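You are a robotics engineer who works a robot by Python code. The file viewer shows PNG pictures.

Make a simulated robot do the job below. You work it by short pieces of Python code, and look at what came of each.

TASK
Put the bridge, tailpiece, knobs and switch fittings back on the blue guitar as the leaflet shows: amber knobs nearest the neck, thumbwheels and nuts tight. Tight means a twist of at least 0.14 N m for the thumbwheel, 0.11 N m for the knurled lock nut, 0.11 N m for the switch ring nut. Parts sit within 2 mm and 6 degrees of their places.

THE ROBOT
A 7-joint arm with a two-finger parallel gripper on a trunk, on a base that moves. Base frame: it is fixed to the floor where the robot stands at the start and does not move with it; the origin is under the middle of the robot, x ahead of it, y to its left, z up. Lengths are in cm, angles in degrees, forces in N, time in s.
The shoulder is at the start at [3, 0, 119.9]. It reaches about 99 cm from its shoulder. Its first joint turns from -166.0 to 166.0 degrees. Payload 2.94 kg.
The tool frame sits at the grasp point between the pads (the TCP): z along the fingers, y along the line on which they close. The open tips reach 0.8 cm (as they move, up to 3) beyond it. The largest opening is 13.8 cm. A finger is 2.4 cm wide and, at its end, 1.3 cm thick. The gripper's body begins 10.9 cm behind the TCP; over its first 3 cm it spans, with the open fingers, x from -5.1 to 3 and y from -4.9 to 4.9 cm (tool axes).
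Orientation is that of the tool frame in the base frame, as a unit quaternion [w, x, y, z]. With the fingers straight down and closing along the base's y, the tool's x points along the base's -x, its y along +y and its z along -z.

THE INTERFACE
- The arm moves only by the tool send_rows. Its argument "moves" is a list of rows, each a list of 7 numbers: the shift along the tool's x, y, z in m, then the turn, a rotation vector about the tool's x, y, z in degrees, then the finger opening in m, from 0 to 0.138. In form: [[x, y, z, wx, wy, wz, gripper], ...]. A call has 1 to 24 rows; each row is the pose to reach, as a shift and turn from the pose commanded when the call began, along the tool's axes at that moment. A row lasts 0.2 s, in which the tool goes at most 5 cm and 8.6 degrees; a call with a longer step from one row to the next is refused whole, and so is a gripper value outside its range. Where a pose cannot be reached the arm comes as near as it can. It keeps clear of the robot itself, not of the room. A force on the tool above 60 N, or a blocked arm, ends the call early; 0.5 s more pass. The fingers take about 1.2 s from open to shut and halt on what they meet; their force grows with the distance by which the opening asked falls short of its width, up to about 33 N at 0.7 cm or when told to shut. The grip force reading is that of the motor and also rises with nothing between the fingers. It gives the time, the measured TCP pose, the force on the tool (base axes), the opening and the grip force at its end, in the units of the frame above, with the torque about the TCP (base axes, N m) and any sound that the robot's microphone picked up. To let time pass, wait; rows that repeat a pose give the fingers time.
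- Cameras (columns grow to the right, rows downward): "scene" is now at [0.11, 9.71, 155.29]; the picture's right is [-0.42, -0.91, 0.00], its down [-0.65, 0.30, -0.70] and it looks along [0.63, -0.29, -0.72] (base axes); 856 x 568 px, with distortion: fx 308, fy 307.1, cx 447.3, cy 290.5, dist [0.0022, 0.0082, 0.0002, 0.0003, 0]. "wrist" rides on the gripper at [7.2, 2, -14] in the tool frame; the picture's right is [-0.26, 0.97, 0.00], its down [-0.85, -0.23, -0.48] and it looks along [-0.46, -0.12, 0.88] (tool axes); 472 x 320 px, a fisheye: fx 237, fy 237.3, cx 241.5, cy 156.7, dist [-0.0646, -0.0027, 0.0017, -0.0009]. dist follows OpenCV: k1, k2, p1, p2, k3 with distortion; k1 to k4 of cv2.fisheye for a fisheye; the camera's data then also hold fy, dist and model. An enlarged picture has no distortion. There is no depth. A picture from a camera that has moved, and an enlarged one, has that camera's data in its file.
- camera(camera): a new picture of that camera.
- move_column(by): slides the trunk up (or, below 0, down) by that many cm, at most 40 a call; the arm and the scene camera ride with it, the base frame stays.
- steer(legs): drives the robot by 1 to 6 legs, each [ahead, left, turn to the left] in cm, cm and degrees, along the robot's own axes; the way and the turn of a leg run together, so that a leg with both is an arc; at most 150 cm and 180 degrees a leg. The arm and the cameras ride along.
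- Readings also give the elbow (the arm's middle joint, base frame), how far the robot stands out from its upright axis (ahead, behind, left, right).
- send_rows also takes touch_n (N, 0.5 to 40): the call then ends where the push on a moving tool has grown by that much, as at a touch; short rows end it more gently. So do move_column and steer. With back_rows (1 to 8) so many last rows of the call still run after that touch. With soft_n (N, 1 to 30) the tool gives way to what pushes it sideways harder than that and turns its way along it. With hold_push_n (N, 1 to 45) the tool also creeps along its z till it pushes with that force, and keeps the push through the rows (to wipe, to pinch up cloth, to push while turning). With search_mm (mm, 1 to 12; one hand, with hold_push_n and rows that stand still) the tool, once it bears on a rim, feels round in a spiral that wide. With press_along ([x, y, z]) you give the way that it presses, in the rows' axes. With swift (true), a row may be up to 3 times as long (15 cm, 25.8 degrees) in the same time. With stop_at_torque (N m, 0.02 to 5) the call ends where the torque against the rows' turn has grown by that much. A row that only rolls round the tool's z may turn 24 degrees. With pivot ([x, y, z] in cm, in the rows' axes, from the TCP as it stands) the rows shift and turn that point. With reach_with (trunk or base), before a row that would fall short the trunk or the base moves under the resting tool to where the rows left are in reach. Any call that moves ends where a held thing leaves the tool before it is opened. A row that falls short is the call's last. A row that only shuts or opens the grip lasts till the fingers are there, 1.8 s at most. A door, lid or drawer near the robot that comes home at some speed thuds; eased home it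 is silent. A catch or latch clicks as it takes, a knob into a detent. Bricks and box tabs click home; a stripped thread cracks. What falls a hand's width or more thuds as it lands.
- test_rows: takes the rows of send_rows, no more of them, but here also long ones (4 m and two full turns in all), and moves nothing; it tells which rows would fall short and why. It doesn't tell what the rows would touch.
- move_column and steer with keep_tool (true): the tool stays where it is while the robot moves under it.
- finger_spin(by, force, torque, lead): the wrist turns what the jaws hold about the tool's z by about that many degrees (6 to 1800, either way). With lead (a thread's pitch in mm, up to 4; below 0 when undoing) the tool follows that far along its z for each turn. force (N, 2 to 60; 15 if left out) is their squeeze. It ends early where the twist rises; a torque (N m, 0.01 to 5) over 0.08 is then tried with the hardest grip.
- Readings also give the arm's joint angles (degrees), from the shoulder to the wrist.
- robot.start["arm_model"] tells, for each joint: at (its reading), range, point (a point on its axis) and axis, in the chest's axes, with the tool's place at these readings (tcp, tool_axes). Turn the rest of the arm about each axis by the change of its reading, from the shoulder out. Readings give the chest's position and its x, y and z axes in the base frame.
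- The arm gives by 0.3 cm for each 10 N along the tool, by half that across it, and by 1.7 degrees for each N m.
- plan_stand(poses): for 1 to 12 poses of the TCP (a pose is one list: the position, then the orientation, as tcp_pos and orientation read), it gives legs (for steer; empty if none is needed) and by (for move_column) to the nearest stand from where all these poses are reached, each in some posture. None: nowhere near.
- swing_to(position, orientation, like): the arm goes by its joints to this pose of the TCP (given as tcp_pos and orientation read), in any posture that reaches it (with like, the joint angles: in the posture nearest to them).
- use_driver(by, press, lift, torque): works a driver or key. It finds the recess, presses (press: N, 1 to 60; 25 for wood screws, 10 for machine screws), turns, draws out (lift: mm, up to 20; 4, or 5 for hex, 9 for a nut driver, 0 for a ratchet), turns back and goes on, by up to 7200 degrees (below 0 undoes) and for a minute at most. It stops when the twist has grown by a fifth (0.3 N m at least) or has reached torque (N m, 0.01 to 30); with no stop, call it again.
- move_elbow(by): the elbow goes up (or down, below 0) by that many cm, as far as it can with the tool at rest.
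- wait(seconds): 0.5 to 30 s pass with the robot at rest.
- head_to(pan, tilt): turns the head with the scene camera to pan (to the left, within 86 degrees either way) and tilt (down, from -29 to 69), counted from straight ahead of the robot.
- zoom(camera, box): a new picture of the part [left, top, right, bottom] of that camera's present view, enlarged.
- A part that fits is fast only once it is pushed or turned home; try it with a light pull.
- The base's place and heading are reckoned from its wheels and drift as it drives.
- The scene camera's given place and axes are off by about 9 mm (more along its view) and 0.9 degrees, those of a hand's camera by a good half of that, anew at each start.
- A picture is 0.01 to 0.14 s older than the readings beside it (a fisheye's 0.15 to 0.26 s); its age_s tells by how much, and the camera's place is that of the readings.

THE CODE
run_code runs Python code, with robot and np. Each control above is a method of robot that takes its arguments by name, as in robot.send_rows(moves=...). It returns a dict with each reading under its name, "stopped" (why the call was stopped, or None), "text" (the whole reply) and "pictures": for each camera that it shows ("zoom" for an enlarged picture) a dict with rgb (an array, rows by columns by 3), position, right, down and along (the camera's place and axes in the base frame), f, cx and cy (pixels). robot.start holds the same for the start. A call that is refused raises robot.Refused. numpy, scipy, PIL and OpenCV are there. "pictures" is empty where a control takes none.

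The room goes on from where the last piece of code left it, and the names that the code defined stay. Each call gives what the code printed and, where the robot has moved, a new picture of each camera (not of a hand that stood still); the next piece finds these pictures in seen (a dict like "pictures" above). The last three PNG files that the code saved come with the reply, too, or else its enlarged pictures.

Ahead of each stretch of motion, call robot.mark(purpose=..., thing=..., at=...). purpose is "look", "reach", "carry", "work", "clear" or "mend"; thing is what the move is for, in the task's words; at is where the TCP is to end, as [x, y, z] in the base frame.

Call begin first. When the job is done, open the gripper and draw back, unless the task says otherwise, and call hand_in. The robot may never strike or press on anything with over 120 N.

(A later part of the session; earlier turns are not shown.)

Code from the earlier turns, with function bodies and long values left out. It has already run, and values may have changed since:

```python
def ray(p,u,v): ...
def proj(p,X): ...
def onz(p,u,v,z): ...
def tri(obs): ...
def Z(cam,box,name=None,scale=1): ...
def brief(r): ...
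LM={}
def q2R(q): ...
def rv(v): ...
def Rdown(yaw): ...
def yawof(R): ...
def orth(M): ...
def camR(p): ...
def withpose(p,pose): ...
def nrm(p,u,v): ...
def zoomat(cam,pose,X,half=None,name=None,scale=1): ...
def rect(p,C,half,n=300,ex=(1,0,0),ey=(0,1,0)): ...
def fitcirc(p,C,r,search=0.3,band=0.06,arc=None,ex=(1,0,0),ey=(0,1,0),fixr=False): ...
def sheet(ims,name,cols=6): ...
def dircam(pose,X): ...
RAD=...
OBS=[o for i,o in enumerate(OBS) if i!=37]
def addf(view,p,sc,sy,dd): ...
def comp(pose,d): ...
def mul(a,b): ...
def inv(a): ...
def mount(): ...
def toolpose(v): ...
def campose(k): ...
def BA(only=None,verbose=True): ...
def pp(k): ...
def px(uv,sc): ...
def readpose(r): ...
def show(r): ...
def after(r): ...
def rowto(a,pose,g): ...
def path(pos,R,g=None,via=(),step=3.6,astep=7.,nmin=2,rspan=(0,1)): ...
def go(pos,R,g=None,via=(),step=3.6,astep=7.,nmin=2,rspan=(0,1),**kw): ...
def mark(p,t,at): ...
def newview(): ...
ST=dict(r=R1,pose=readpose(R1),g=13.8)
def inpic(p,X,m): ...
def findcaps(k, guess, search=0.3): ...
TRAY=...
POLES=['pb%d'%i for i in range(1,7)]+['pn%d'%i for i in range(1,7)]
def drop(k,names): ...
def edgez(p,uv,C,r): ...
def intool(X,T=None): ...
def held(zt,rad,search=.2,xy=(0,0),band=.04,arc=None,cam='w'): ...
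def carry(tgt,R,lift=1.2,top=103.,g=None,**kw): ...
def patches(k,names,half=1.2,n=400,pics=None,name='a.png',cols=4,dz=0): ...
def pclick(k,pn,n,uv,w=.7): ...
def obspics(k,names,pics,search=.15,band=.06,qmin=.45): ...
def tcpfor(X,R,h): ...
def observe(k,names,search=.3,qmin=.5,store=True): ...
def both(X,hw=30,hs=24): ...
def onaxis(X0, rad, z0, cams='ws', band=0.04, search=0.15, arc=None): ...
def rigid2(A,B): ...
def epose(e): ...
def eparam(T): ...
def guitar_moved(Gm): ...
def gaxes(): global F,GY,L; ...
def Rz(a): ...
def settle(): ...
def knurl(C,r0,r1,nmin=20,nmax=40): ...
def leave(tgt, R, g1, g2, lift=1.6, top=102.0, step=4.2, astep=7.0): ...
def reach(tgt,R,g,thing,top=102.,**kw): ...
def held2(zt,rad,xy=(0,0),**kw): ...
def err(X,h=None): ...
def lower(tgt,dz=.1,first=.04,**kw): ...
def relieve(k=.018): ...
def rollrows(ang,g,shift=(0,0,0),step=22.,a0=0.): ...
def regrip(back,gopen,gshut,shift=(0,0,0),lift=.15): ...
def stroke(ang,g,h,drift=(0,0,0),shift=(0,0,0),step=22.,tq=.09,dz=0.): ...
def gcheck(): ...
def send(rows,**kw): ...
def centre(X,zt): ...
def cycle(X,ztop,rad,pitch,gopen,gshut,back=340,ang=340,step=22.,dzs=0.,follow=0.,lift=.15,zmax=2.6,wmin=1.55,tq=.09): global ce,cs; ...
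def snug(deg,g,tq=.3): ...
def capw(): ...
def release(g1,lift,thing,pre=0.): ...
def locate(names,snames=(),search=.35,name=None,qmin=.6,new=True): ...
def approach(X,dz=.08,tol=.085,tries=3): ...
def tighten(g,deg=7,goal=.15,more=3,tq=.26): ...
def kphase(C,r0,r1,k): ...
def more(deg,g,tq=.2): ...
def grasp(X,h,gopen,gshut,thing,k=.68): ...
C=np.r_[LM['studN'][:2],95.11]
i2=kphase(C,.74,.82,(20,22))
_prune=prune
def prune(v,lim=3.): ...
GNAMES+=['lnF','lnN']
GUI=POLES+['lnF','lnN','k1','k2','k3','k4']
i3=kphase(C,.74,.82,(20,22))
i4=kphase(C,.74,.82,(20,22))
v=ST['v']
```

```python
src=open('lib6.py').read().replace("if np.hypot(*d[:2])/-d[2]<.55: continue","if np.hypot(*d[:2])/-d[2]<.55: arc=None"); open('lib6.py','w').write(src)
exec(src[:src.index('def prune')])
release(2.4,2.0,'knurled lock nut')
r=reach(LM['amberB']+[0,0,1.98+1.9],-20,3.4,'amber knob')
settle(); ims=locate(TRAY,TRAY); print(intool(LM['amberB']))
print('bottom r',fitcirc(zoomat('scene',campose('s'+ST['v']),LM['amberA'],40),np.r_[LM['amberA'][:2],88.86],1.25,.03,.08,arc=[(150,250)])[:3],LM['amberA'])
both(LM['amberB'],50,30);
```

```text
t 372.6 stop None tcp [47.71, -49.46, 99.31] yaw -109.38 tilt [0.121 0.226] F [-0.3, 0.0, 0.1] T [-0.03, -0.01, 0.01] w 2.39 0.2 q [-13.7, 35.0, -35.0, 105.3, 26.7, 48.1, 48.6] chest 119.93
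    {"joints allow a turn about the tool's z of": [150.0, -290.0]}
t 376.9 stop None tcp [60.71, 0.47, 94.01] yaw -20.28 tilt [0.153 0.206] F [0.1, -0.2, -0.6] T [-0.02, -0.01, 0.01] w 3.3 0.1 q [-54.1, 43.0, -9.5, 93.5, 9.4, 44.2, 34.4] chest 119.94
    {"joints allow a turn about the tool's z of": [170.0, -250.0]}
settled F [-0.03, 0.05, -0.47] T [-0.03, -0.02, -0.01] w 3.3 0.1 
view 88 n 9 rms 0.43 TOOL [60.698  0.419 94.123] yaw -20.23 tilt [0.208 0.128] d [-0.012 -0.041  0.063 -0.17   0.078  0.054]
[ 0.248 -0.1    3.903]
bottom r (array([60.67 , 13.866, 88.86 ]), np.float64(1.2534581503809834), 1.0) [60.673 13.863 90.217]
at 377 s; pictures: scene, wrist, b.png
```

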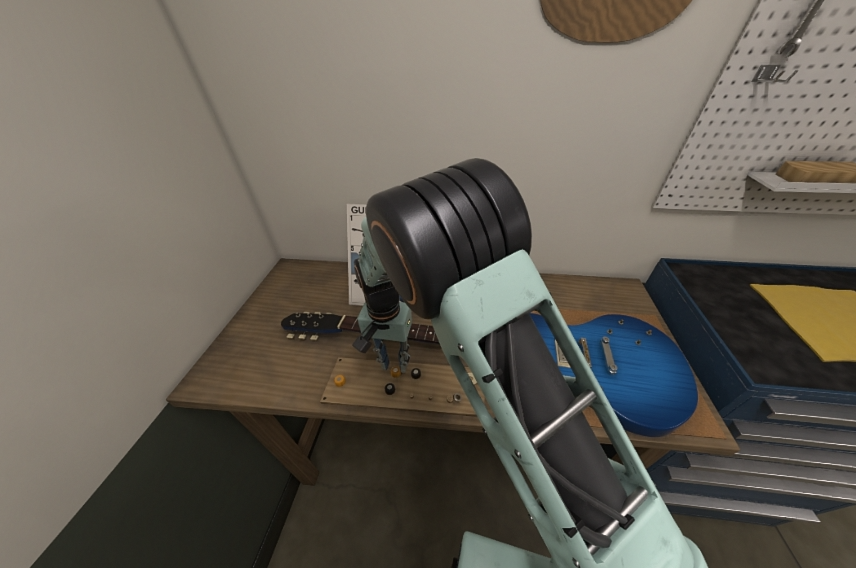

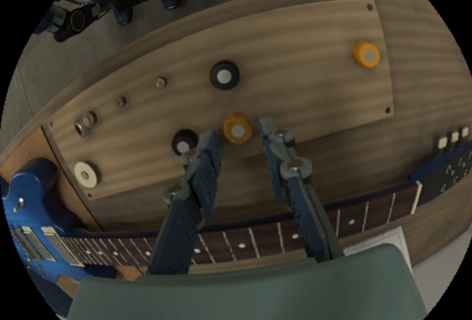

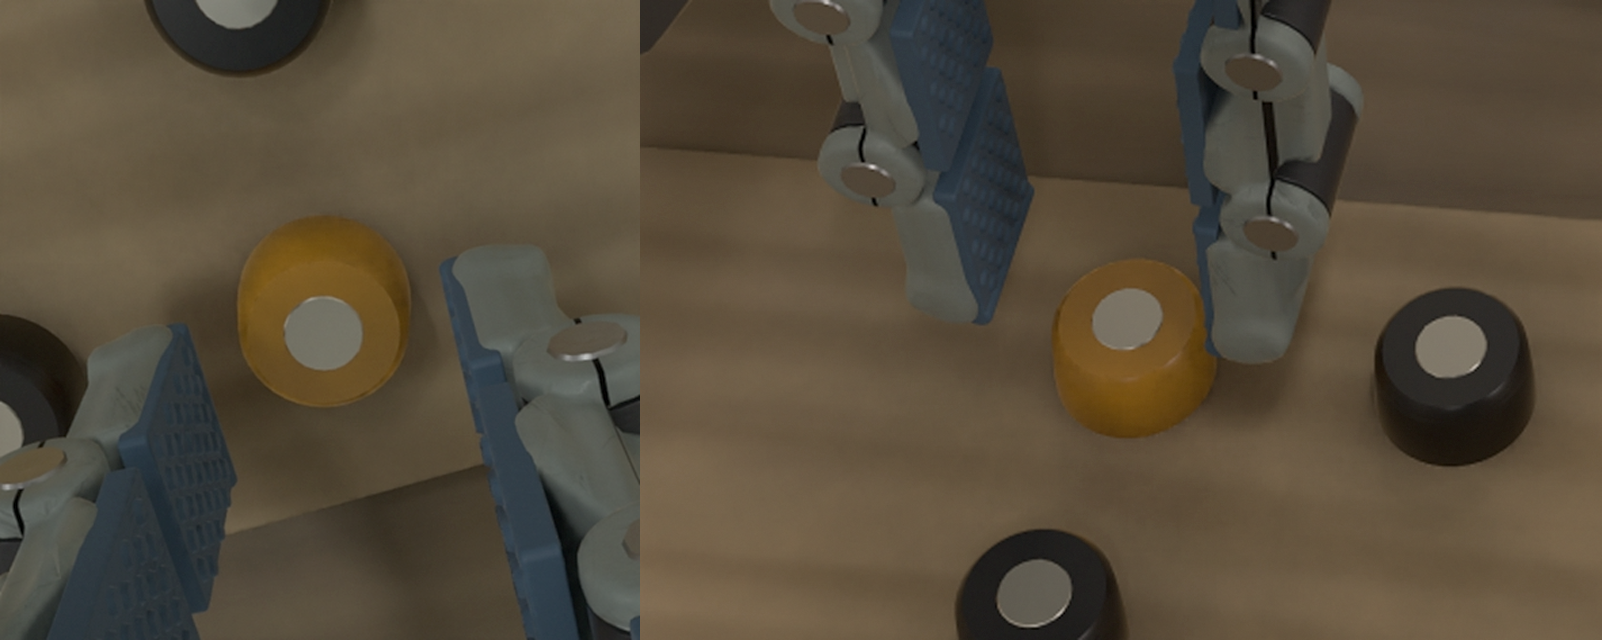

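```python
r=grasp(LM['amberB'],[0,-.005,1.88],3.3,1.75,'amber knob')
TRAY.remove('amberB'); locate(TRAY); hn,_=held(intool(LM['amberB'])[2],.555)
both(LM['amberB'],50,30); import shutil; shutil.copy('b.png','c.png')
assert 2.1<r['grip_width']<2.6 and abs(hn[0])<.3
H=hn+[0,0,1.36]; R=Rdown(-35)
tgt=tcpfor(LM['k3']+[0,0,.5],R,H)
mark('carry','amber knob',tcpfor(np.r_[LM['k3'][:2],93.1],R,H))
r=carry(tgt,R,lift=1.8,top=102.5)
settle(); ims=locate(GUI,POLES+TRAY,name='a.png'); gcheck()
h2=held2(hn[2],.555); e=err(LM['k3'])
hbm,_=held(H[2],1.25,search=.15,arc=[(-35,50)])
both(LM['k3']+[0,0,1],50,30);
```

```text
t 379.5 stop None tcp [60.55, 0.39, 92.22] yaw -19.70 tilt [0.133 0.093] F [-0.2, -0.2, 0.2] T [-0.02, 0.0, -0.01] w 2.32 19.1 q [-53.9, 44.6, -9.0, 94.0, 9.5, 42.0, 33.9] chest 119.93
    {"joints allow a turn about the tool's z of": [170.0, -250.0]}
view 89 n 8 rms 0.66 TOOL [60.471  0.463 92.243] yaw -19.73 tilt [0.123 0.098] d [-0.079  0.073  0.023  0.005  0.009 -0.031]
held [ 0.007 -0.002  2.024] world [60.468  0.468 90.219] r 0.544 q 0.79
t 384.6 stop None tcp [58.67, -56.41, 97.9] yaw -35.17 tilt [ 0.368 -0.357] F [0.6, 0.3, 0.6] T [0.04, 0.04, -0.02] w 2.32 19.0 q [2.1, 50.2, -16.5, 73.4, 14.6, 58.0, -11.6] chest 119.96
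    {"joints allow a turn about the tool's z of": [210.0, -200.0]}
settled F [0.17, -0.14, -0.19] T [0.03, -0.03, -0.02] w 2.32 19.4 
view 90 n 5 rms 0.30 TOOL [ 58.638 -56.511  97.82 ] yaw -35.20 tilt [ 0.15  -0.497] d [-0.052 -0.111 -0.09  -0.1   -0.036 -0.028]
scene res 6 [0.001 0.001]; scene res 6 [-0.002  0.   ]; scene res 8 [-0. -0.]; [-0.003  0.003  0.025 -0.005 -0.002  0.001]
held [ 0.009 -0.     2.024] world [ 58.636 -56.524  95.797] r 0.545 q 0.74
held [-0.036 -0.034  2.024] world [ 58.653 -56.578  95.797] r 0.534 q 0.76
held 3d [0.05  0.001 1.94 ] miss 0.009442332592427346
offset [-0.272 -0.137  0.579]
held [ 0.006 -0.006  3.384] world [ 58.638 -56.542  94.437] r 1.256 q 1.00
at 385 s; pictures: scene, wrist, c.png, a.png, b.png
```

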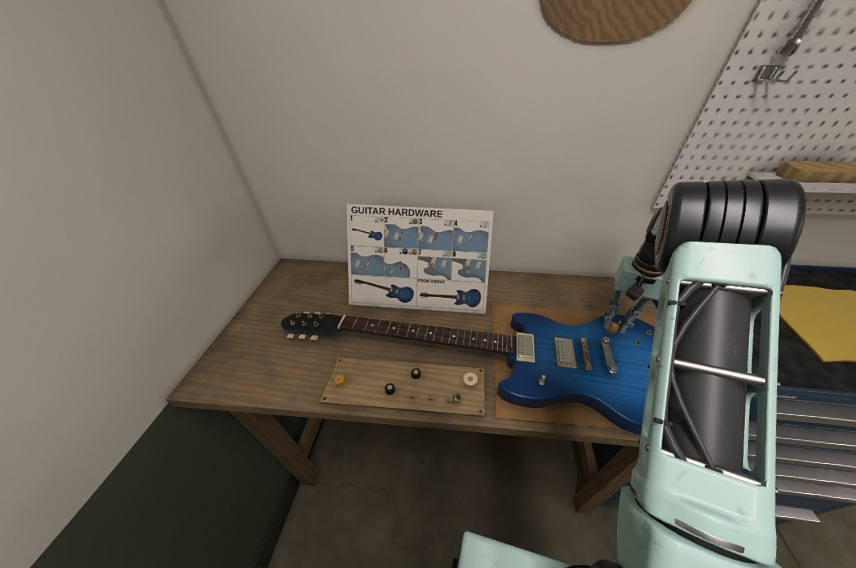

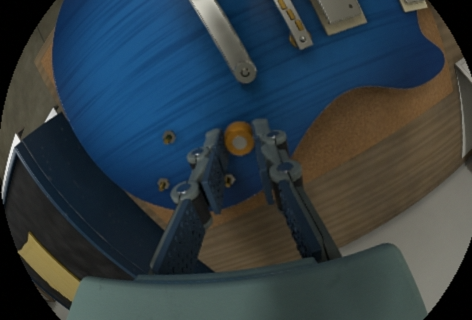

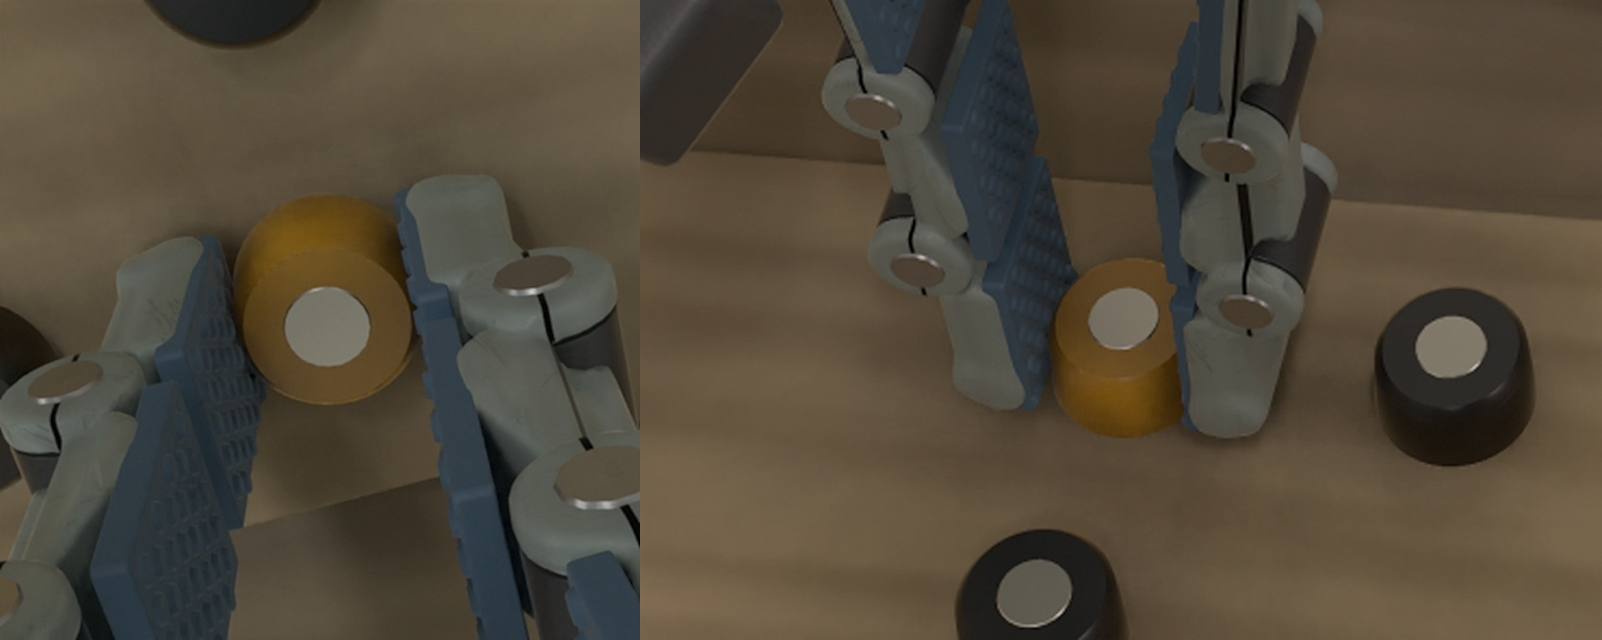

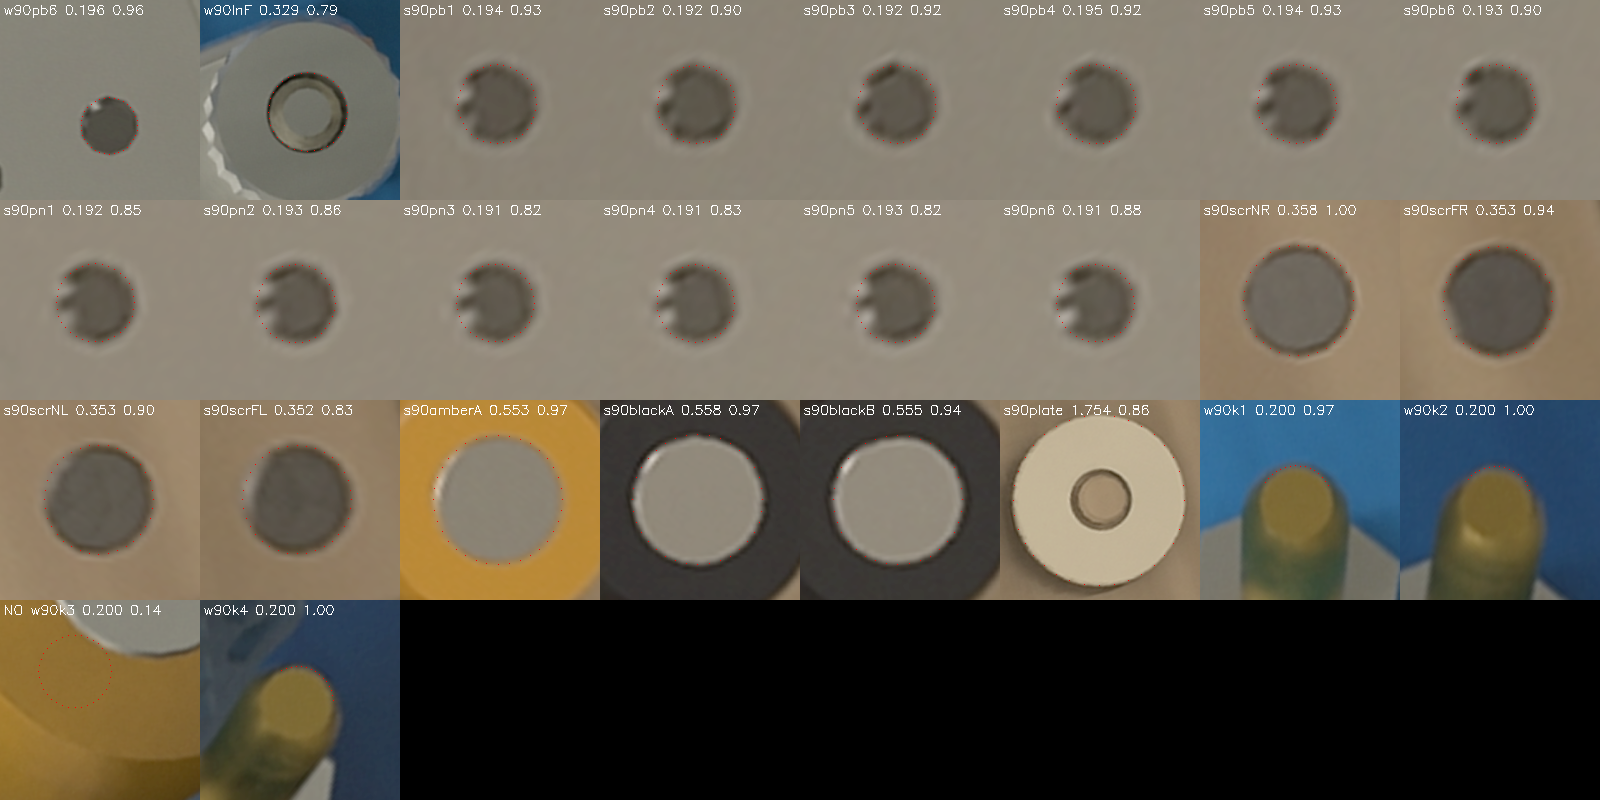

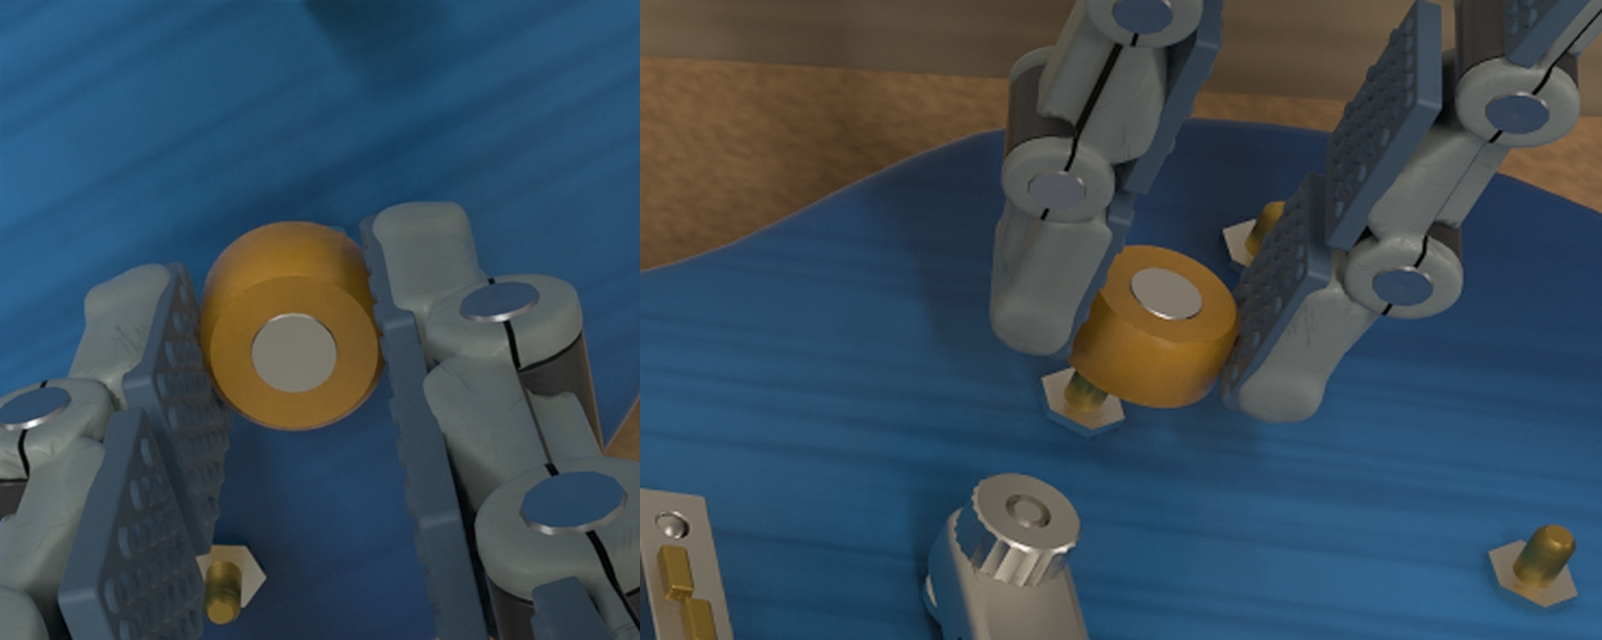

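```python
GUI.remove('k3'); ST['g']=1.45
if approach(LM['k3']):
    mark('work','amber knob',tcpfor(np.r_[LM['k3'][:2],92.9],R,H))
    r=lower(tcpfor(np.r_[LM['k3'][:2],92.2],ST['pose'][1],H),dz=.12,touch_n=16); settle(); locate(GUI,POLES+TRAY[:4]); err(LM['k3']); held(hn[2],.555)
    onaxis(LM['k3'],.555,ST['pose'][0][2]-hn[2],search=.3)
both(LM['k3'],50,30);
```

```text
t 385.8 stop None tcp [58.76, -56.42, 97.25] yaw -35.17 tilt [0.397 0.115] F [0.6, -0.1, 0.6] T [0.01, 0.0, 0.03] w 2.32 32.2 q [2.2, 50.7, -16.1, 73.1, 14.9, 57.9, -11.7] chest 119.96
    {"joints allow a turn about the tool's z of": [210.0, -200.0]}
settled F [-0.13, 0.02, 0.17] T [0.03, 0.01, -0.01] w 2.32 32.2 
view 91 n 4 rms 0.51 TOOL [ 58.773 -56.349  97.348] yaw -35.18 tilt [0.403 0.046] d [ 0.023  0.071  0.088 -0.069 -0.005 -0.015]
view 91 n 4 rms 0.55 TOOL [ 58.773 -56.35   97.348] yaw -35.19 tilt [0.407 0.044] d [ 0.023  0.07   0.088 -0.07  -0.009 -0.025]
offset [-0.122  0.056  0.106]
t 386.8 stop None tcp [58.91, -56.32, 97.19] yaw -35.17 tilt [0.397 0.115] F [0.2, 0.3, -0.6] T [0.0, 0.01, -0.01] w 2.32 32.1 q [2.1, 50.9, -16.1, 73.0, 14.9, 57.9, -11.5] chest 119.96
    {"joints allow a turn about the tool's z of": [210.0, -200.0]}
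settled F [-0.36, 0.07, 0.53] T [0.02, -0.02, -0.01] w 2.32 32.1 
view 92 n 4 rms 0.64 TOOL [ 58.887 -56.27   97.249] yaw -35.19 tilt [0.41  0.025] d [-0.013  0.05   0.059 -0.089 -0.013 -0.026]
view 92 n 4 rms 0.64 TOOL [ 58.887 -56.269  97.249] yaw -35.19 tilt [0.41  0.024] d [-0.013  0.051  0.059 -0.09  -0.013 -0.027]
offset [-0.008  0.136  0.007]
t 387.7 stop None tcp [58.95, -56.38, 97.21] yaw -35.17 tilt [0.397 0.115] F [0.4, 0.1, -0.4] T [0.03, -0.02, 0.01] w 2.32 31.7 q [2.4, 51.0, -16.1, 72.7, 15.0, 58.1, -11.7] chest 119.96
    {"joints allow a turn about the tool's z of": [210.0, -200.0]}
settled F [-0.2, 0.04, -0.4] T [-0.02, -0.02, -0.03] w 2.32 32.2 
view 93 n 4 rms 0.41 TOOL [ 58.843 -56.464  97.247] yaw -35.19 tilt [0.383 0.024] d [-0.107 -0.104  0.057 -0.09   0.014 -0.025]
view 93 n 4 rms 0.39 TOOL [ 58.844 -56.464  97.247] yaw -35.18 tilt [0.379 0.024] d [-0.106 -0.104  0.057 -0.091  0.018 -0.018]
offset [-0.053 -0.059  0.005]
t 391.4 stop None tcp [58.95, -56.33, 96.25] yaw -35.17 tilt [0.362 0.005] F [-3.1, 1.6, 13.7] T [0.03, 0.1, 0.03] w 2.32 31.8 q [2.4, 52.1, -15.8, 72.5, 15.0, 57.2, -11.6] chest 119.85
    {"joints allow a turn about the tool's z of": [210.0, -200.0], 'heard': 'snap'}
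settled F [-3.04, 1.95, 13.65] T [0.07, 0.12, 0.04] w 2.32 31.9 
view 94 n 3 rms 0.59 TOOL [ 58.904 -56.381  96.314] yaw -35.12 tilt [ 0.356 -0.032] d [-0.046 -0.051  0.064 -0.037  0.006  0.047]
view 94 n 3 rms 0.59 TOOL [ 58.904 -56.382  96.314] yaw -35.12 tilt [ 0.356 -0.031] d [-0.046 -0.052  0.064 -0.037  0.007  0.045]
offset [ 0.006  0.02  -0.928]
held [ 0.009 -0.     2.024] world [ 58.909 -56.378  94.29 ] r 0.545 q 0.74
w z 94.255 side [0.013 0.011] r 0.547 q 0.75
s z 94.267 side [0.003 0.003] r 0.533 q 0.83
at 392 s; pictures: scene, wrist, a.png, b.png
```

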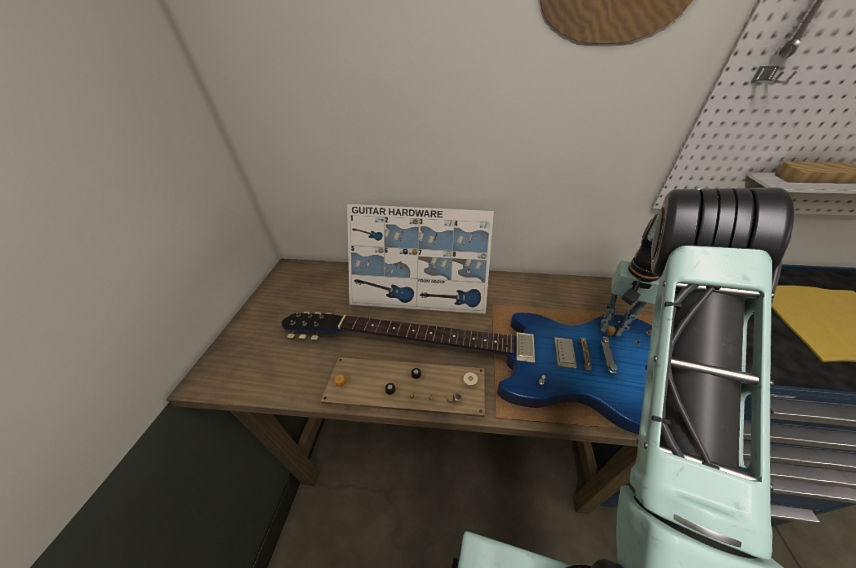

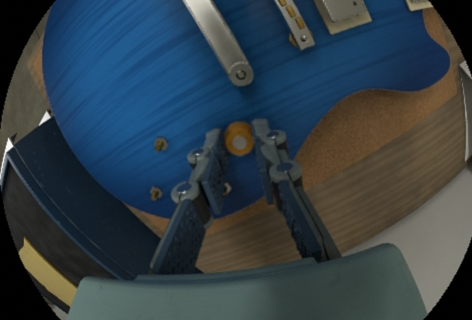

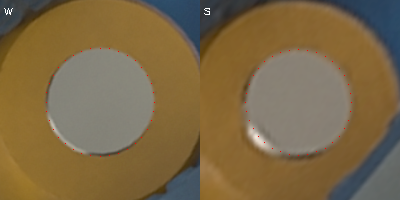

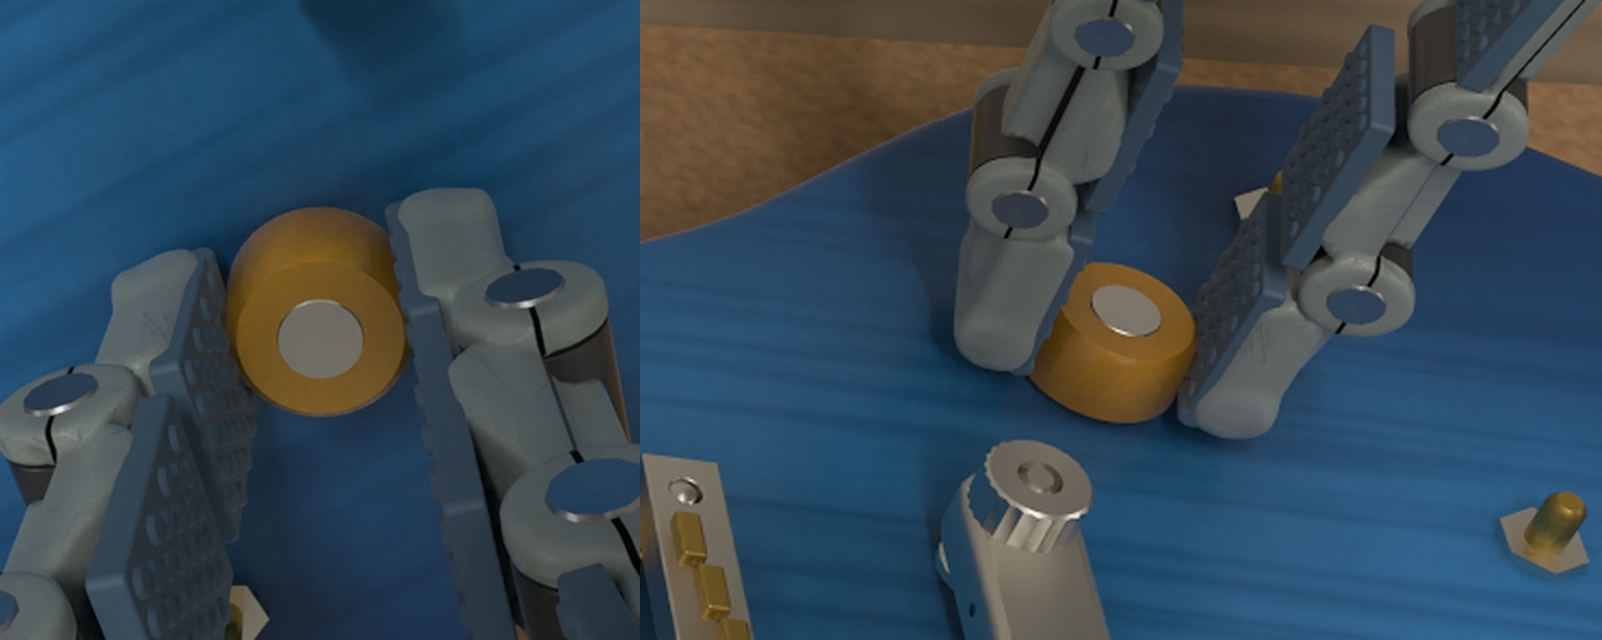

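```python
def pullcheck(X):
    f=ST['r']['mean force'][2]; z0=ST['pose'][0][2]; T=ST['pose']; g=ST['g']
    d=relieve(.015)+[0,0,(f+3)*.033]
    r=send([rowto(T,(T[0]+d*a,T[1]),g) for a in (.5,.85,1,1,1)]); f=r['mean force'][2]
    if f>-1.8:
        r=send([[0,0,-(f+3.2)*.00035,0,0,0,g/100]]*3); f=r['mean force'][2]
    locate(GUI); z=onaxis(X,.555,94.27,cams='w'); print('pull',f,'top',z)
    return f<-1.2 and z[0]<94.36
mark('work','amber knob',ST['pose'][0])
ok=pullcheck(LM['k3']); print(ok)
```

```text
t 393.0 stop None tcp [58.95, -56.33, 96.25] yaw -35.17 tilt [0.506 0.08 ] F [0.6, -1.0, 2.9] T [-0.01, 0.03, 0.03] w 2.32 31.6 q [1.2, 52.0, -17.8, 73.0, 16.9, 57.3, -12.8] chest 119.82
    {'mean force': [-0.18, -0.82, 2.57], "joints allow a turn about the tool's z of": [210.0, -200.0]}
t 393.7 stop None tcp [58.95, -56.33, 96.25] yaw -35.17 tilt [0.397 0.115] F [0.6, -0.9, -1.9] T [-0.02, 0.02, 0.03] w 2.32 31.8 q [1.3, 51.9, -17.8, 73.0, 16.9, 57.4, -12.8] chest 119.81
    {'mean force': [0.26, -0.78, -1.6], "joints allow a turn about the tool's z of": [210.0, -200.0]}
view 95 n 3 rms 0.52 TOOL [ 58.906 -56.386  96.323] yaw -35.14 tilt [0.388 0.076] d [-0.044 -0.056  0.073 -0.039  0.009  0.026]
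view 95 n 3 rms 0.51 TOOL [ 58.906 -56.386  96.323] yaw -35.14 tilt [0.388 0.076] d [-0.044 -0.056  0.073 -0.039  0.009  0.026]
w z 94.264 side [0.012 0.011] r 0.548 q 0.75
pull -1.6 top [np.float64(94.26447187453454)]
True
at 394 s; pictures: scene, wrist, a.png
```

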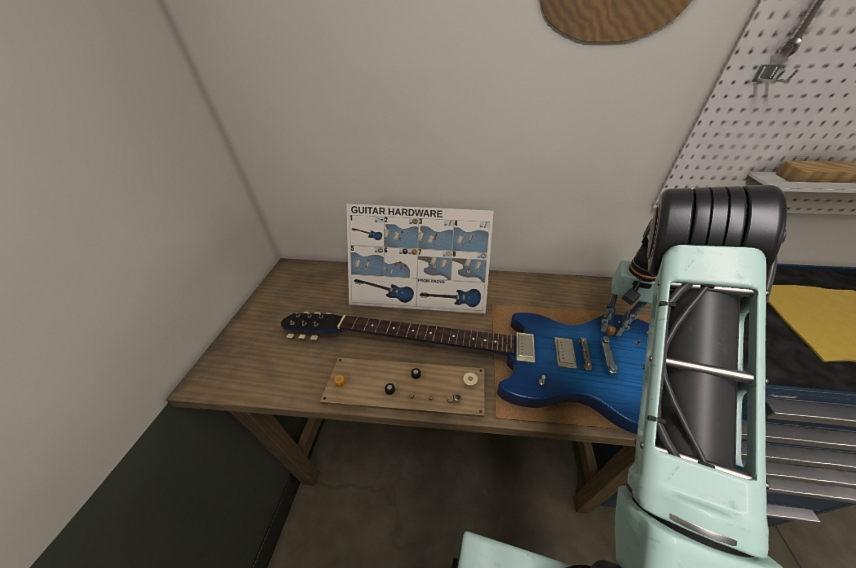

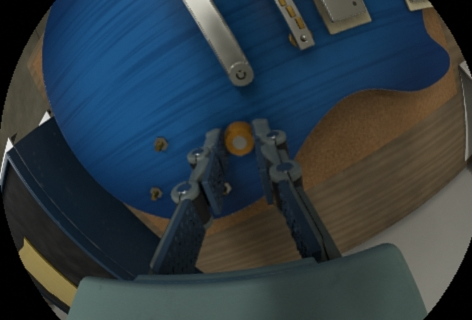

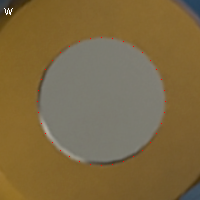

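```python
def pullcheck(X):
    f=ST['r']['mean force'][2]; T=ST['pose']; g=ST['g']
    d=relieve(.015)+[0,0,(f+2.8)*.048]
    r=send([rowto(T,(T[0]+d*a,T[1]),g) for a in (.5,.85,1,1,1)]); f=r['mean force'][2]
    if f>-1.4:
        r=send([[0,0,-(f+3)*.00048,0,0,0,g/100]]*3); f=r['mean force'][2]
    locate(GUI); z=onaxis(X,.555,94.27,cams='w'); print('pull',f,'top',z)
    return f<-1.2 and z[0]<94.38
def addcap(k):
    n='c'+k; LM[n]=np.r_[LM[k][:2],94.265]; RAD[n]=.552; GNAMES.append(n); GUI.append(n)
def fetch_knob(src,k,thing,yaw_pick=-20,yaw=-35):
    global H,R,hn
    r=reach(LM[src]+[0,0,1.88+1.9],yaw_pick,3.3,thing)
    settle(); locate(TRAY,TRAY); h=intool(LM[src]); print(h)
    assert np.hypot(*h[:2])<.7
    r=grasp(LM[src],[0,-.005,1.88],3.3,1.45,thing)
    TRAY.remove(src); locate(TRAY); hn,_=held(intool(LM[src])[2],.555,search=.3)
    assert 2.1<r['grip_width']<2.6 and abs(hn[0])<.35
    H=hn+[0,0,1.36]; R=Rdown(yaw)
    tgt=tcpfor(LM[k]+[0,0,.55],R,H)
    mark('carry',thing,tcpfor(np.r_[LM[k][:2],93.1],R,H))
    GUI.remove(k); r=carry(tgt,R,lift=1.8,top=102.5,step=4.4)
    settle(); locate(GUI,POLES+TRAY,name='a.png'); gcheck()
    held(hn[2],.555,search=.3); e=err(LM[k]); held(H[2],1.25,xy=hn[:2],search=.15,arc=[(-35,50)])
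    both(LM[k]+[0,0,1],50,30)
src=open('lib3.py').read()
src=src[src.index('def path('):src.index('def send(')].replace("ur=np.clip((u-rspan[0])","ur=np.clip(((u if ang*1.3/n<8.2 else t)-rspan[0])").replace("n=min(24,","n=min(22 if step>4.3 else 24,").replace("u=t-.3*np.sin","u=t-float(np.clip(4.9*n/max(s[-1],1e-6)-1,0,.3))*np.sin")
exec(src)
addcap('k3')
release(3.2,2.2,'amber knob')
fetch_knob('amberA','k4','amber knob',-20,-45)
```

```text
t 395.0 stop None tcp [58.79, -56.57, 98.66] yaw -35.17 tilt [0.397 0.115] F [0.1, 0.3, 0.7] T [-0.02, -0.05, 0.03] w 3.24 0.1 q [1.3, 50.1, -18.1, 72.3, 16.3, 59.8, -12.5] chest 119.82
    {"joints allow a turn about the tool's z of": [210.0, -190.0]}
t 400.3 stop None tcp [60.92, 14.22, 93.57] yaw -20.03 tilt [-0.511 -0.259] F [-0.1, -0.5, -0.1] T [0.03, -0.03, -0.04] w 3.24 0.0 q [-64.5, 52.8, -8.2, 74.6, 8.1, 53.8, 48.4] chest 119.82
    {"joints allow a turn about the tool's z of": [150.0, -260.0]}
settled F [0.13, -0.02, 0.08] T [-0.03, 0.0, -0.01] w 3.24 0.1 
view 96 n 6 rms 0.60 TOOL [60.975 14.305 93.551] yaw -19.97 tilt [-0.484 -0.229] d [ 0.055  0.075 -0.019  0.03  -0.027  0.061]
[ 0.111 -0.496  3.338]
t 402.4 stop None tcp [60.59, 13.78, 92.29] yaw -20.03 tilt [-0.511 -0.259] F [0.4, -0.2, 0.4] T [0.02, -0.01, 0.01] w 2.33 27.3 q [-64.2, 53.1, -8.0, 76.2, 8.3, 51.7, 48.0] chest 119.81
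    {"joints allow a turn about the tool's z of": [150.0, -260.0]}
view 97 n 4 rms 0.34 TOOL [60.695 13.825 92.281] yaw -19.98 tilt [-0.45  -0.199] d [ 0.105  0.045 -0.009  0.06  -0.061  0.052]
view 97 n 4 rms 0.94 TOOL [60.695 13.827 92.275] yaw -19.96 tilt [-0.467 -0.221] d [ 0.105  0.047 -0.015  0.038 -0.044  0.077]
held [ 0.017 -0.     2.057] world [60.663 13.824 90.218] r 0.547 q 0.78
t 407.7 stop None tcp [61.08, -61.49, 97.52] yaw -45.03 tilt [ 0.08  -0.405] F [0.2, -0.6, -0.4] T [-0.02, -0.01, 0.01] w 2.33 27.2 q [5.5, 59.8, -18.5, 55.2, 17.1, 66.9, -3.1] chest 119.87
    {"joints allow a turn about the tool's z of": [190.0, -190.0]}
settled F [0.11, 0.06, -0.06] T [0.02, 0.0, 0.01] w 2.33 27.0 
view 98 n 3 rms 0.24 TOOL [ 61.045 -61.558  97.608] yaw -44.96 tilt [0.277 0.087] d [-0.065 -0.058  0.068 -0.037  0.022  0.071]
view 98 n 3 rms 0.24 TOOL [ 61.046 -61.558  97.607] yaw -44.95 tilt [0.277 0.087] d [-0.064 -0.058  0.067 -0.037  0.022  0.073]
scene res 6 [0.001 0.   ]; scene res 6 [-0.001  0.001]; scene res 7 [ 0.    -0.001]; [-0.004 -0.005  0.038 -0.005 -0.004 -0.007]
held [ 0.021 -0.004  2.057] world [ 61.038 -61.543  95.55 ] r 0.548 q 0.74
offset [-0.215 -0.129  0.334]
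held [ 0.021 -0.001  3.417] world [ 61.047 -61.539  94.19 ] r 1.246 q 1.00
at 408 s; pictures: scene, wrist, a.png, b.png
```

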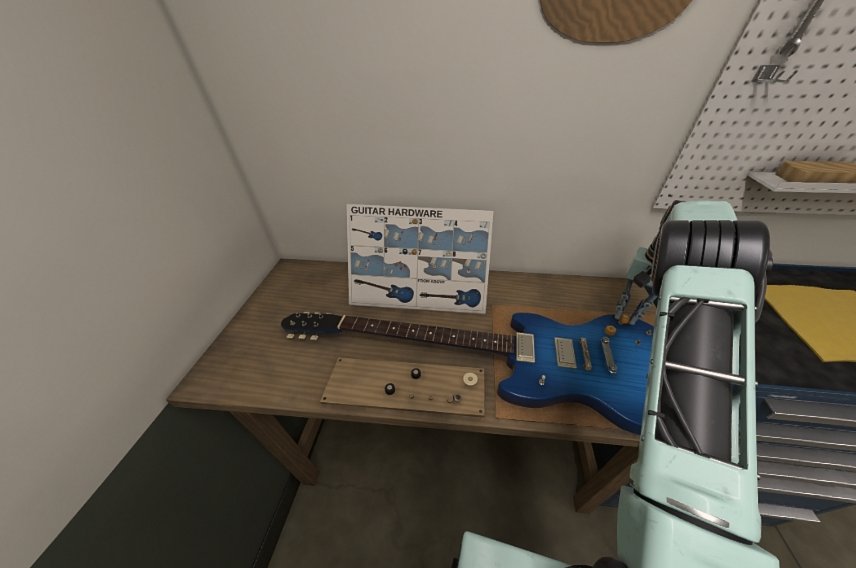

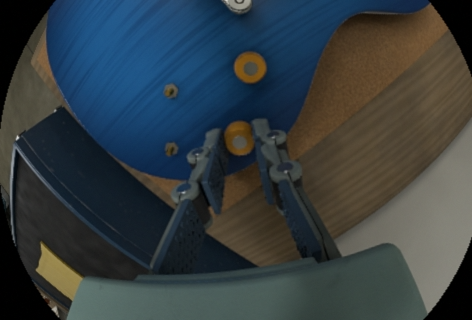

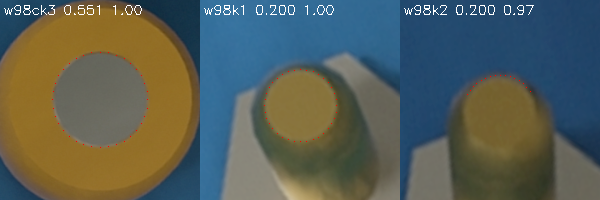

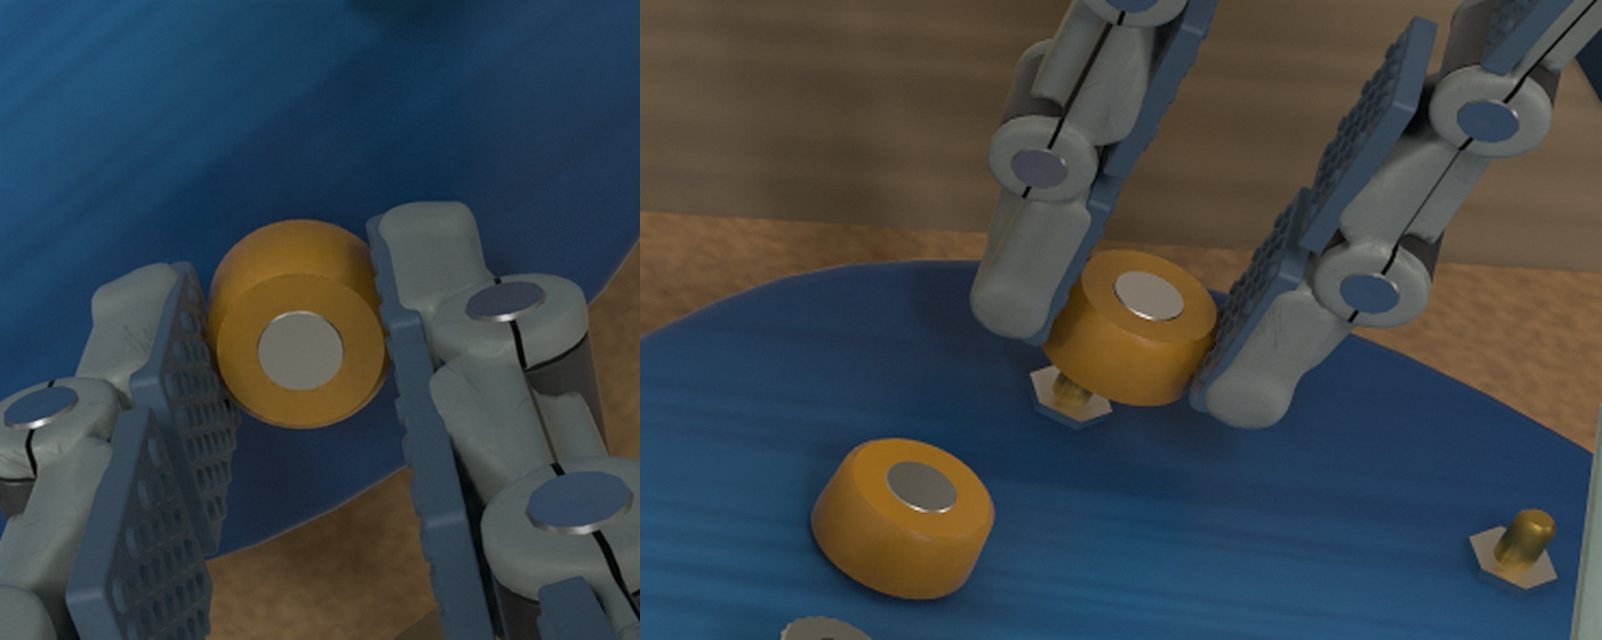

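```python
def press_knob(k,thing):
    if not approach(LM[k],dz=.13,tol=.13): return False
    mark('work',thing,tcpfor(np.r_[LM[k][:2],92.9],R,H))
    T=ST['pose']; tg=tcpfor(np.r_[LM[k][:2],92.2],T[1],H); tg=T[0]+(tg-T[0])*[.85,.85,1]
    r=lower(tg,dz=.14,touch_n=16); heard=r.get('heard'); settle(); locate(GUI); err(LM[k]); held(hn[2],.555,xy=hn[:2])
    z=onaxis(LM[k],.555,ST['pose'][0][2]-hn[2],search=.3,cams='w')
    if z[0]>94.36: return False
    return pullcheck(LM[k])
ok=press_knob('k4','amber knob'); print(ok)
both(LM['k4'],50,30);
```

```text
t 408.9 stop None tcp [61.07, -61.53, 97.53] yaw -45.03 tilt [0.299 0.124] F [-0.4, -0.1, -0.4] T [0.01, 0.0, 0.01] w 2.33 27.2 q [5.7, 60.0, -18.3, 54.7, 17.3, 67.4, -3.1] chest 119.87
    {"joints allow a turn about the tool's z of": [190.0, -190.0]}
settled F [0.3, 0.01, 0.3] T [-0.01, 0.01, 0.03] w 2.33 27.0 
view 99 n 3 rms 0.33 TOOL [ 61.159 -61.462  97.562] yaw -44.99 tilt [0.303 0.117] d [ 0.099  0.058  0.042 -0.007 -0.003  0.039]
view 99 n 3 rms 0.33 TOOL [ 61.159 -61.462  97.562] yaw -44.99 tilt [0.303 0.117] d [ 0.099  0.058  0.042 -0.007 -0.003  0.039]
offset [-0.1   -0.031  0.288]
t 412.7 stop None tcp [61.31, -61.53, 96.21] yaw -44.92 tilt [ 0.424 -0.175] F [0.6, 1.1, 13.8] T [-0.04, 0.0, 0.05] w 2.33 26.5 q [5.7, 61.0, -18.0, 55.0, 17.4, 65.8, -3.2] chest 120.02
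    {"joints allow a turn about the tool's z of": [190.0, -190.0], 'heard': 'snap'}
settled F [0.59, 0.38, 13.47] T [0.01, 0.0, 0.05] w 2.33 27.1 
view 100 n 3 rms 0.57 TOOL [ 61.251 -61.402  96.294] yaw -44.84 tilt [ 0.502 -0.241] d [-0.059  0.128  0.084 -0.023  0.028  0.077]
view 100 n 3 rms 0.58 TOOL [ 61.251 -61.402  96.294] yaw -44.84 tilt [ 0.502 -0.241] d [-0.059  0.128  0.084 -0.023  0.028  0.078]
offset [ 0.003  0.007 -0.979]
held [ 0.011 -0.005  2.057] world [ 61.257 -61.406  94.237] r 0.545 q 0.78
w z 94.223 side [0.004 0.003] r 0.548 q 0.72
t 414.3 stop None tcp [61.32, -61.54, 96.21] yaw -44.77 tilt [0.255 0.019] F [-1.1, 1.8, 0.2] T [0.0, -0.02, 0.04] w 2.33 26.4 q [5.8, 61.0, -17.9, 54.8, 17.4, 66.2, -3.2] chest 119.88
    {'mean force': [0.03, 2.23, -0.07], "joints allow a turn about the tool's z of": [190.0, -190.0]}
t 415.0 stop None tcp [61.32, -61.54, 96.21] yaw -44.77 tilt [0.255 0.019] F [0.1, 1.0, -4.6] T [-0.05, -0.08, 0.04] w 2.33 25.9 q [5.7, 60.9, -17.9, 55.1, 17.3, 66.1, -3.2] chest 119.88
    {'mean force': [0.48, 1.3, -4.66], "joints allow a turn about the tool's z of": [190.0, -190.0]}
view 101 n 3 rms 0.40 TOOL [ 61.268 -61.409  96.289] yaw -44.82 tilt [0.231 0.013] d [-0.052  0.131  0.079 -0.006  0.024 -0.049]
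view 101 n 3 rms 0.40 TOOL [ 61.268 -61.41   96.289] yaw -44.82 tilt [0.232 0.013] d [-0.052  0.13   0.079 -0.005  0.024 -0.051]
w z 94.223 side [0.011 0.006] r 0.546 q 0.78
pull -4.66 top [np.float64(94.22293444683979)]
True
at 415 s; pictures: scene, wrist, a.png, b.png
```

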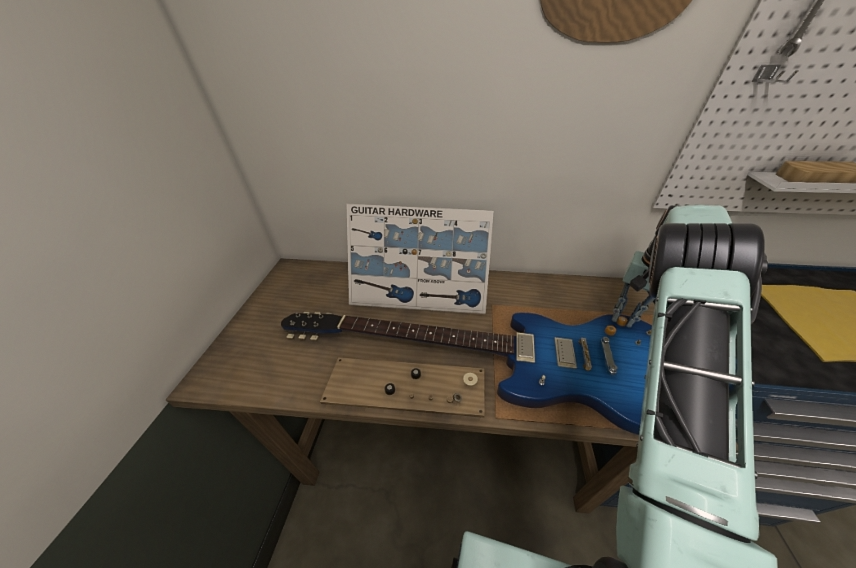

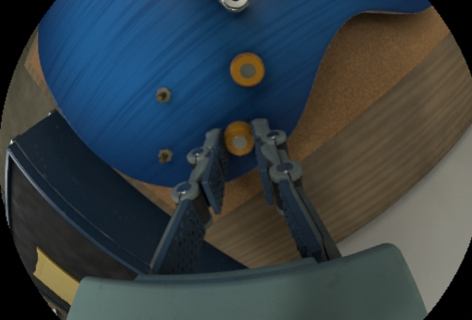

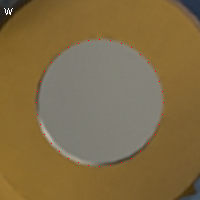

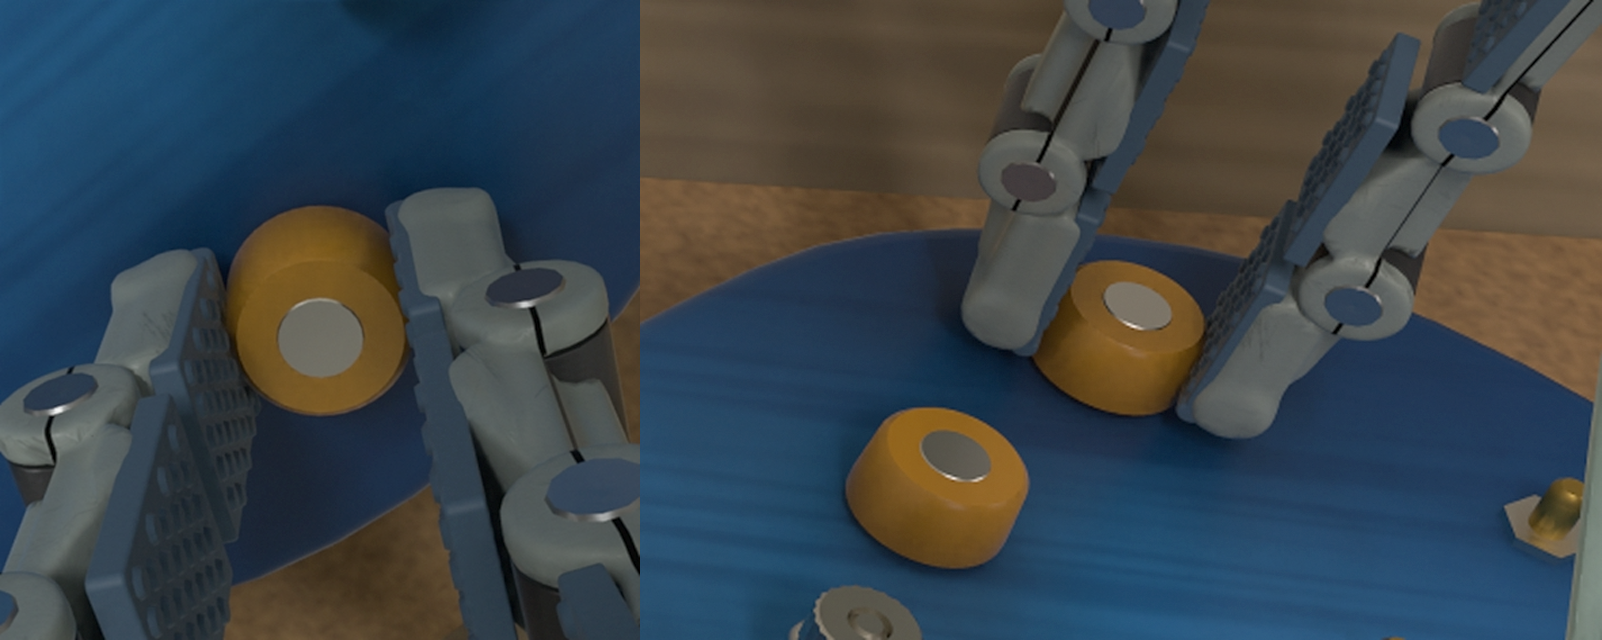

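```python
addcap('k4'); LM['ck3'][2]=LM['ck4'][2]=94.25
ST['pose']=(ST['pose'][0]+[0,0,.2],ST['pose'][1])
release(3.2,2.2,'amber knob')
fetch_knob('blackA','k2','black knob',-20,-45)
```

```text
t 416.7 stop None tcp [61.12, -61.49, 98.63] yaw -44.92 tilt [0.405 0.08 ] F [-0.3, 0.1, 0.3] T [-0.01, 0.0, -0.02] w 3.24 0.0 q [5.9, 59.2, -18.0, 54.3, 17.0, 68.4, -3.1] chest 119.89
    {"joints allow a turn about the tool's z of": [190.0, -190.0]}
t 421.8 stop None tcp [56.26, 2.11, 94.29] yaw -20.39 tilt [-0.266 -0.185] F [-0.3, -0.7, -0.4] T [0.03, -0.02, -0.01] w 3.24 0.0 q [-56.5, 38.7, -7.2, 101.1, 6.8, 40.9, 39.9] chest 119.83
    {"joints allow a turn about the tool's z of": [170.0, -260.0]}
settled F [-0.03, -0.13, 0.38] T [0.0, -0.01, -0.05] w 3.24 0.0 
view 102 n 6 rms 0.51 TOOL [56.255  2.147 94.318] yaw -20.42 tilt [-0.185 -0.115] d [ 0.005  0.057 -0.002  0.07  -0.081 -0.022]
[ 0.188 -0.046  4.104]
t 424.1 stop None tcp [56.02, 2.27, 91.97] yaw -20.39 tilt [-0.133 -0.093] F [0.2, -0.2, 2.2] T [0.01, 0.02, 0.05] w 2.32 27.1 q [-56.3, 41.2, -6.7, 101.4, 7.2, 37.8, 39.7] chest 119.83
    {"joints allow a turn about the tool's z of": [170.0, -260.0]}
view 103 n 5 rms 0.58 TOOL [56.14   2.276 91.918] yaw -20.41 tilt [-0.059 -0.029] d [ 0.12   0.006 -0.052  0.063 -0.074 -0.012]
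held [ 0.026 -0.001  1.704] world [56.113  2.283 90.215] r 0.546 q 0.83
t 429.4 stop None tcp [57.03, -66.49, 97.2] yaw -44.41 tilt [ 0.126 -0.299] F [0.1, -1.2, 0.1] T [0.0, -0.01, 0.02] w 2.32 26.4 q [11.2, 60.9, -18.8, 53.5, 17.5, 67.7, -9.0] chest 119.86
    {"joints allow a turn about the tool's z of": [190.0, -180.0]}
settled F [0.21, 0.42, -0.01] T [-0.01, 0.0, 0.02] w 2.32 26.2 
view 104 n 3 rms 0.40 TOOL [ 56.927 -66.482  97.335] yaw -44.47 tilt [ 0.121 -0.255] d [-0.093  0.008  0.095  0.044  0.004 -0.057]
view 104 n 3 rms 0.40 TOOL [ 56.927 -66.482  97.334] yaw -44.47 tilt [ 0.121 -0.255] d [-0.093  0.008  0.094  0.044  0.004 -0.057]
scene res 6 [0.001 0.001]; scene res 6 [-0.001  0.   ]; scene res 6 [ 0. -0.]; [-0.002  0.002  0.013 -0.003 -0.     0.   ]
held [ 0.028 -0.004  1.704] world [ 56.908 -66.472  95.631] r 0.547 q 0.82
offset [ 0.405 -0.037  0.415]
held [ 0.023 -0.003  3.064] world [ 56.915 -66.482  94.271] r 1.248 q 0.95
at 430 s; pictures: scene, wrist, a.png, b.png
```

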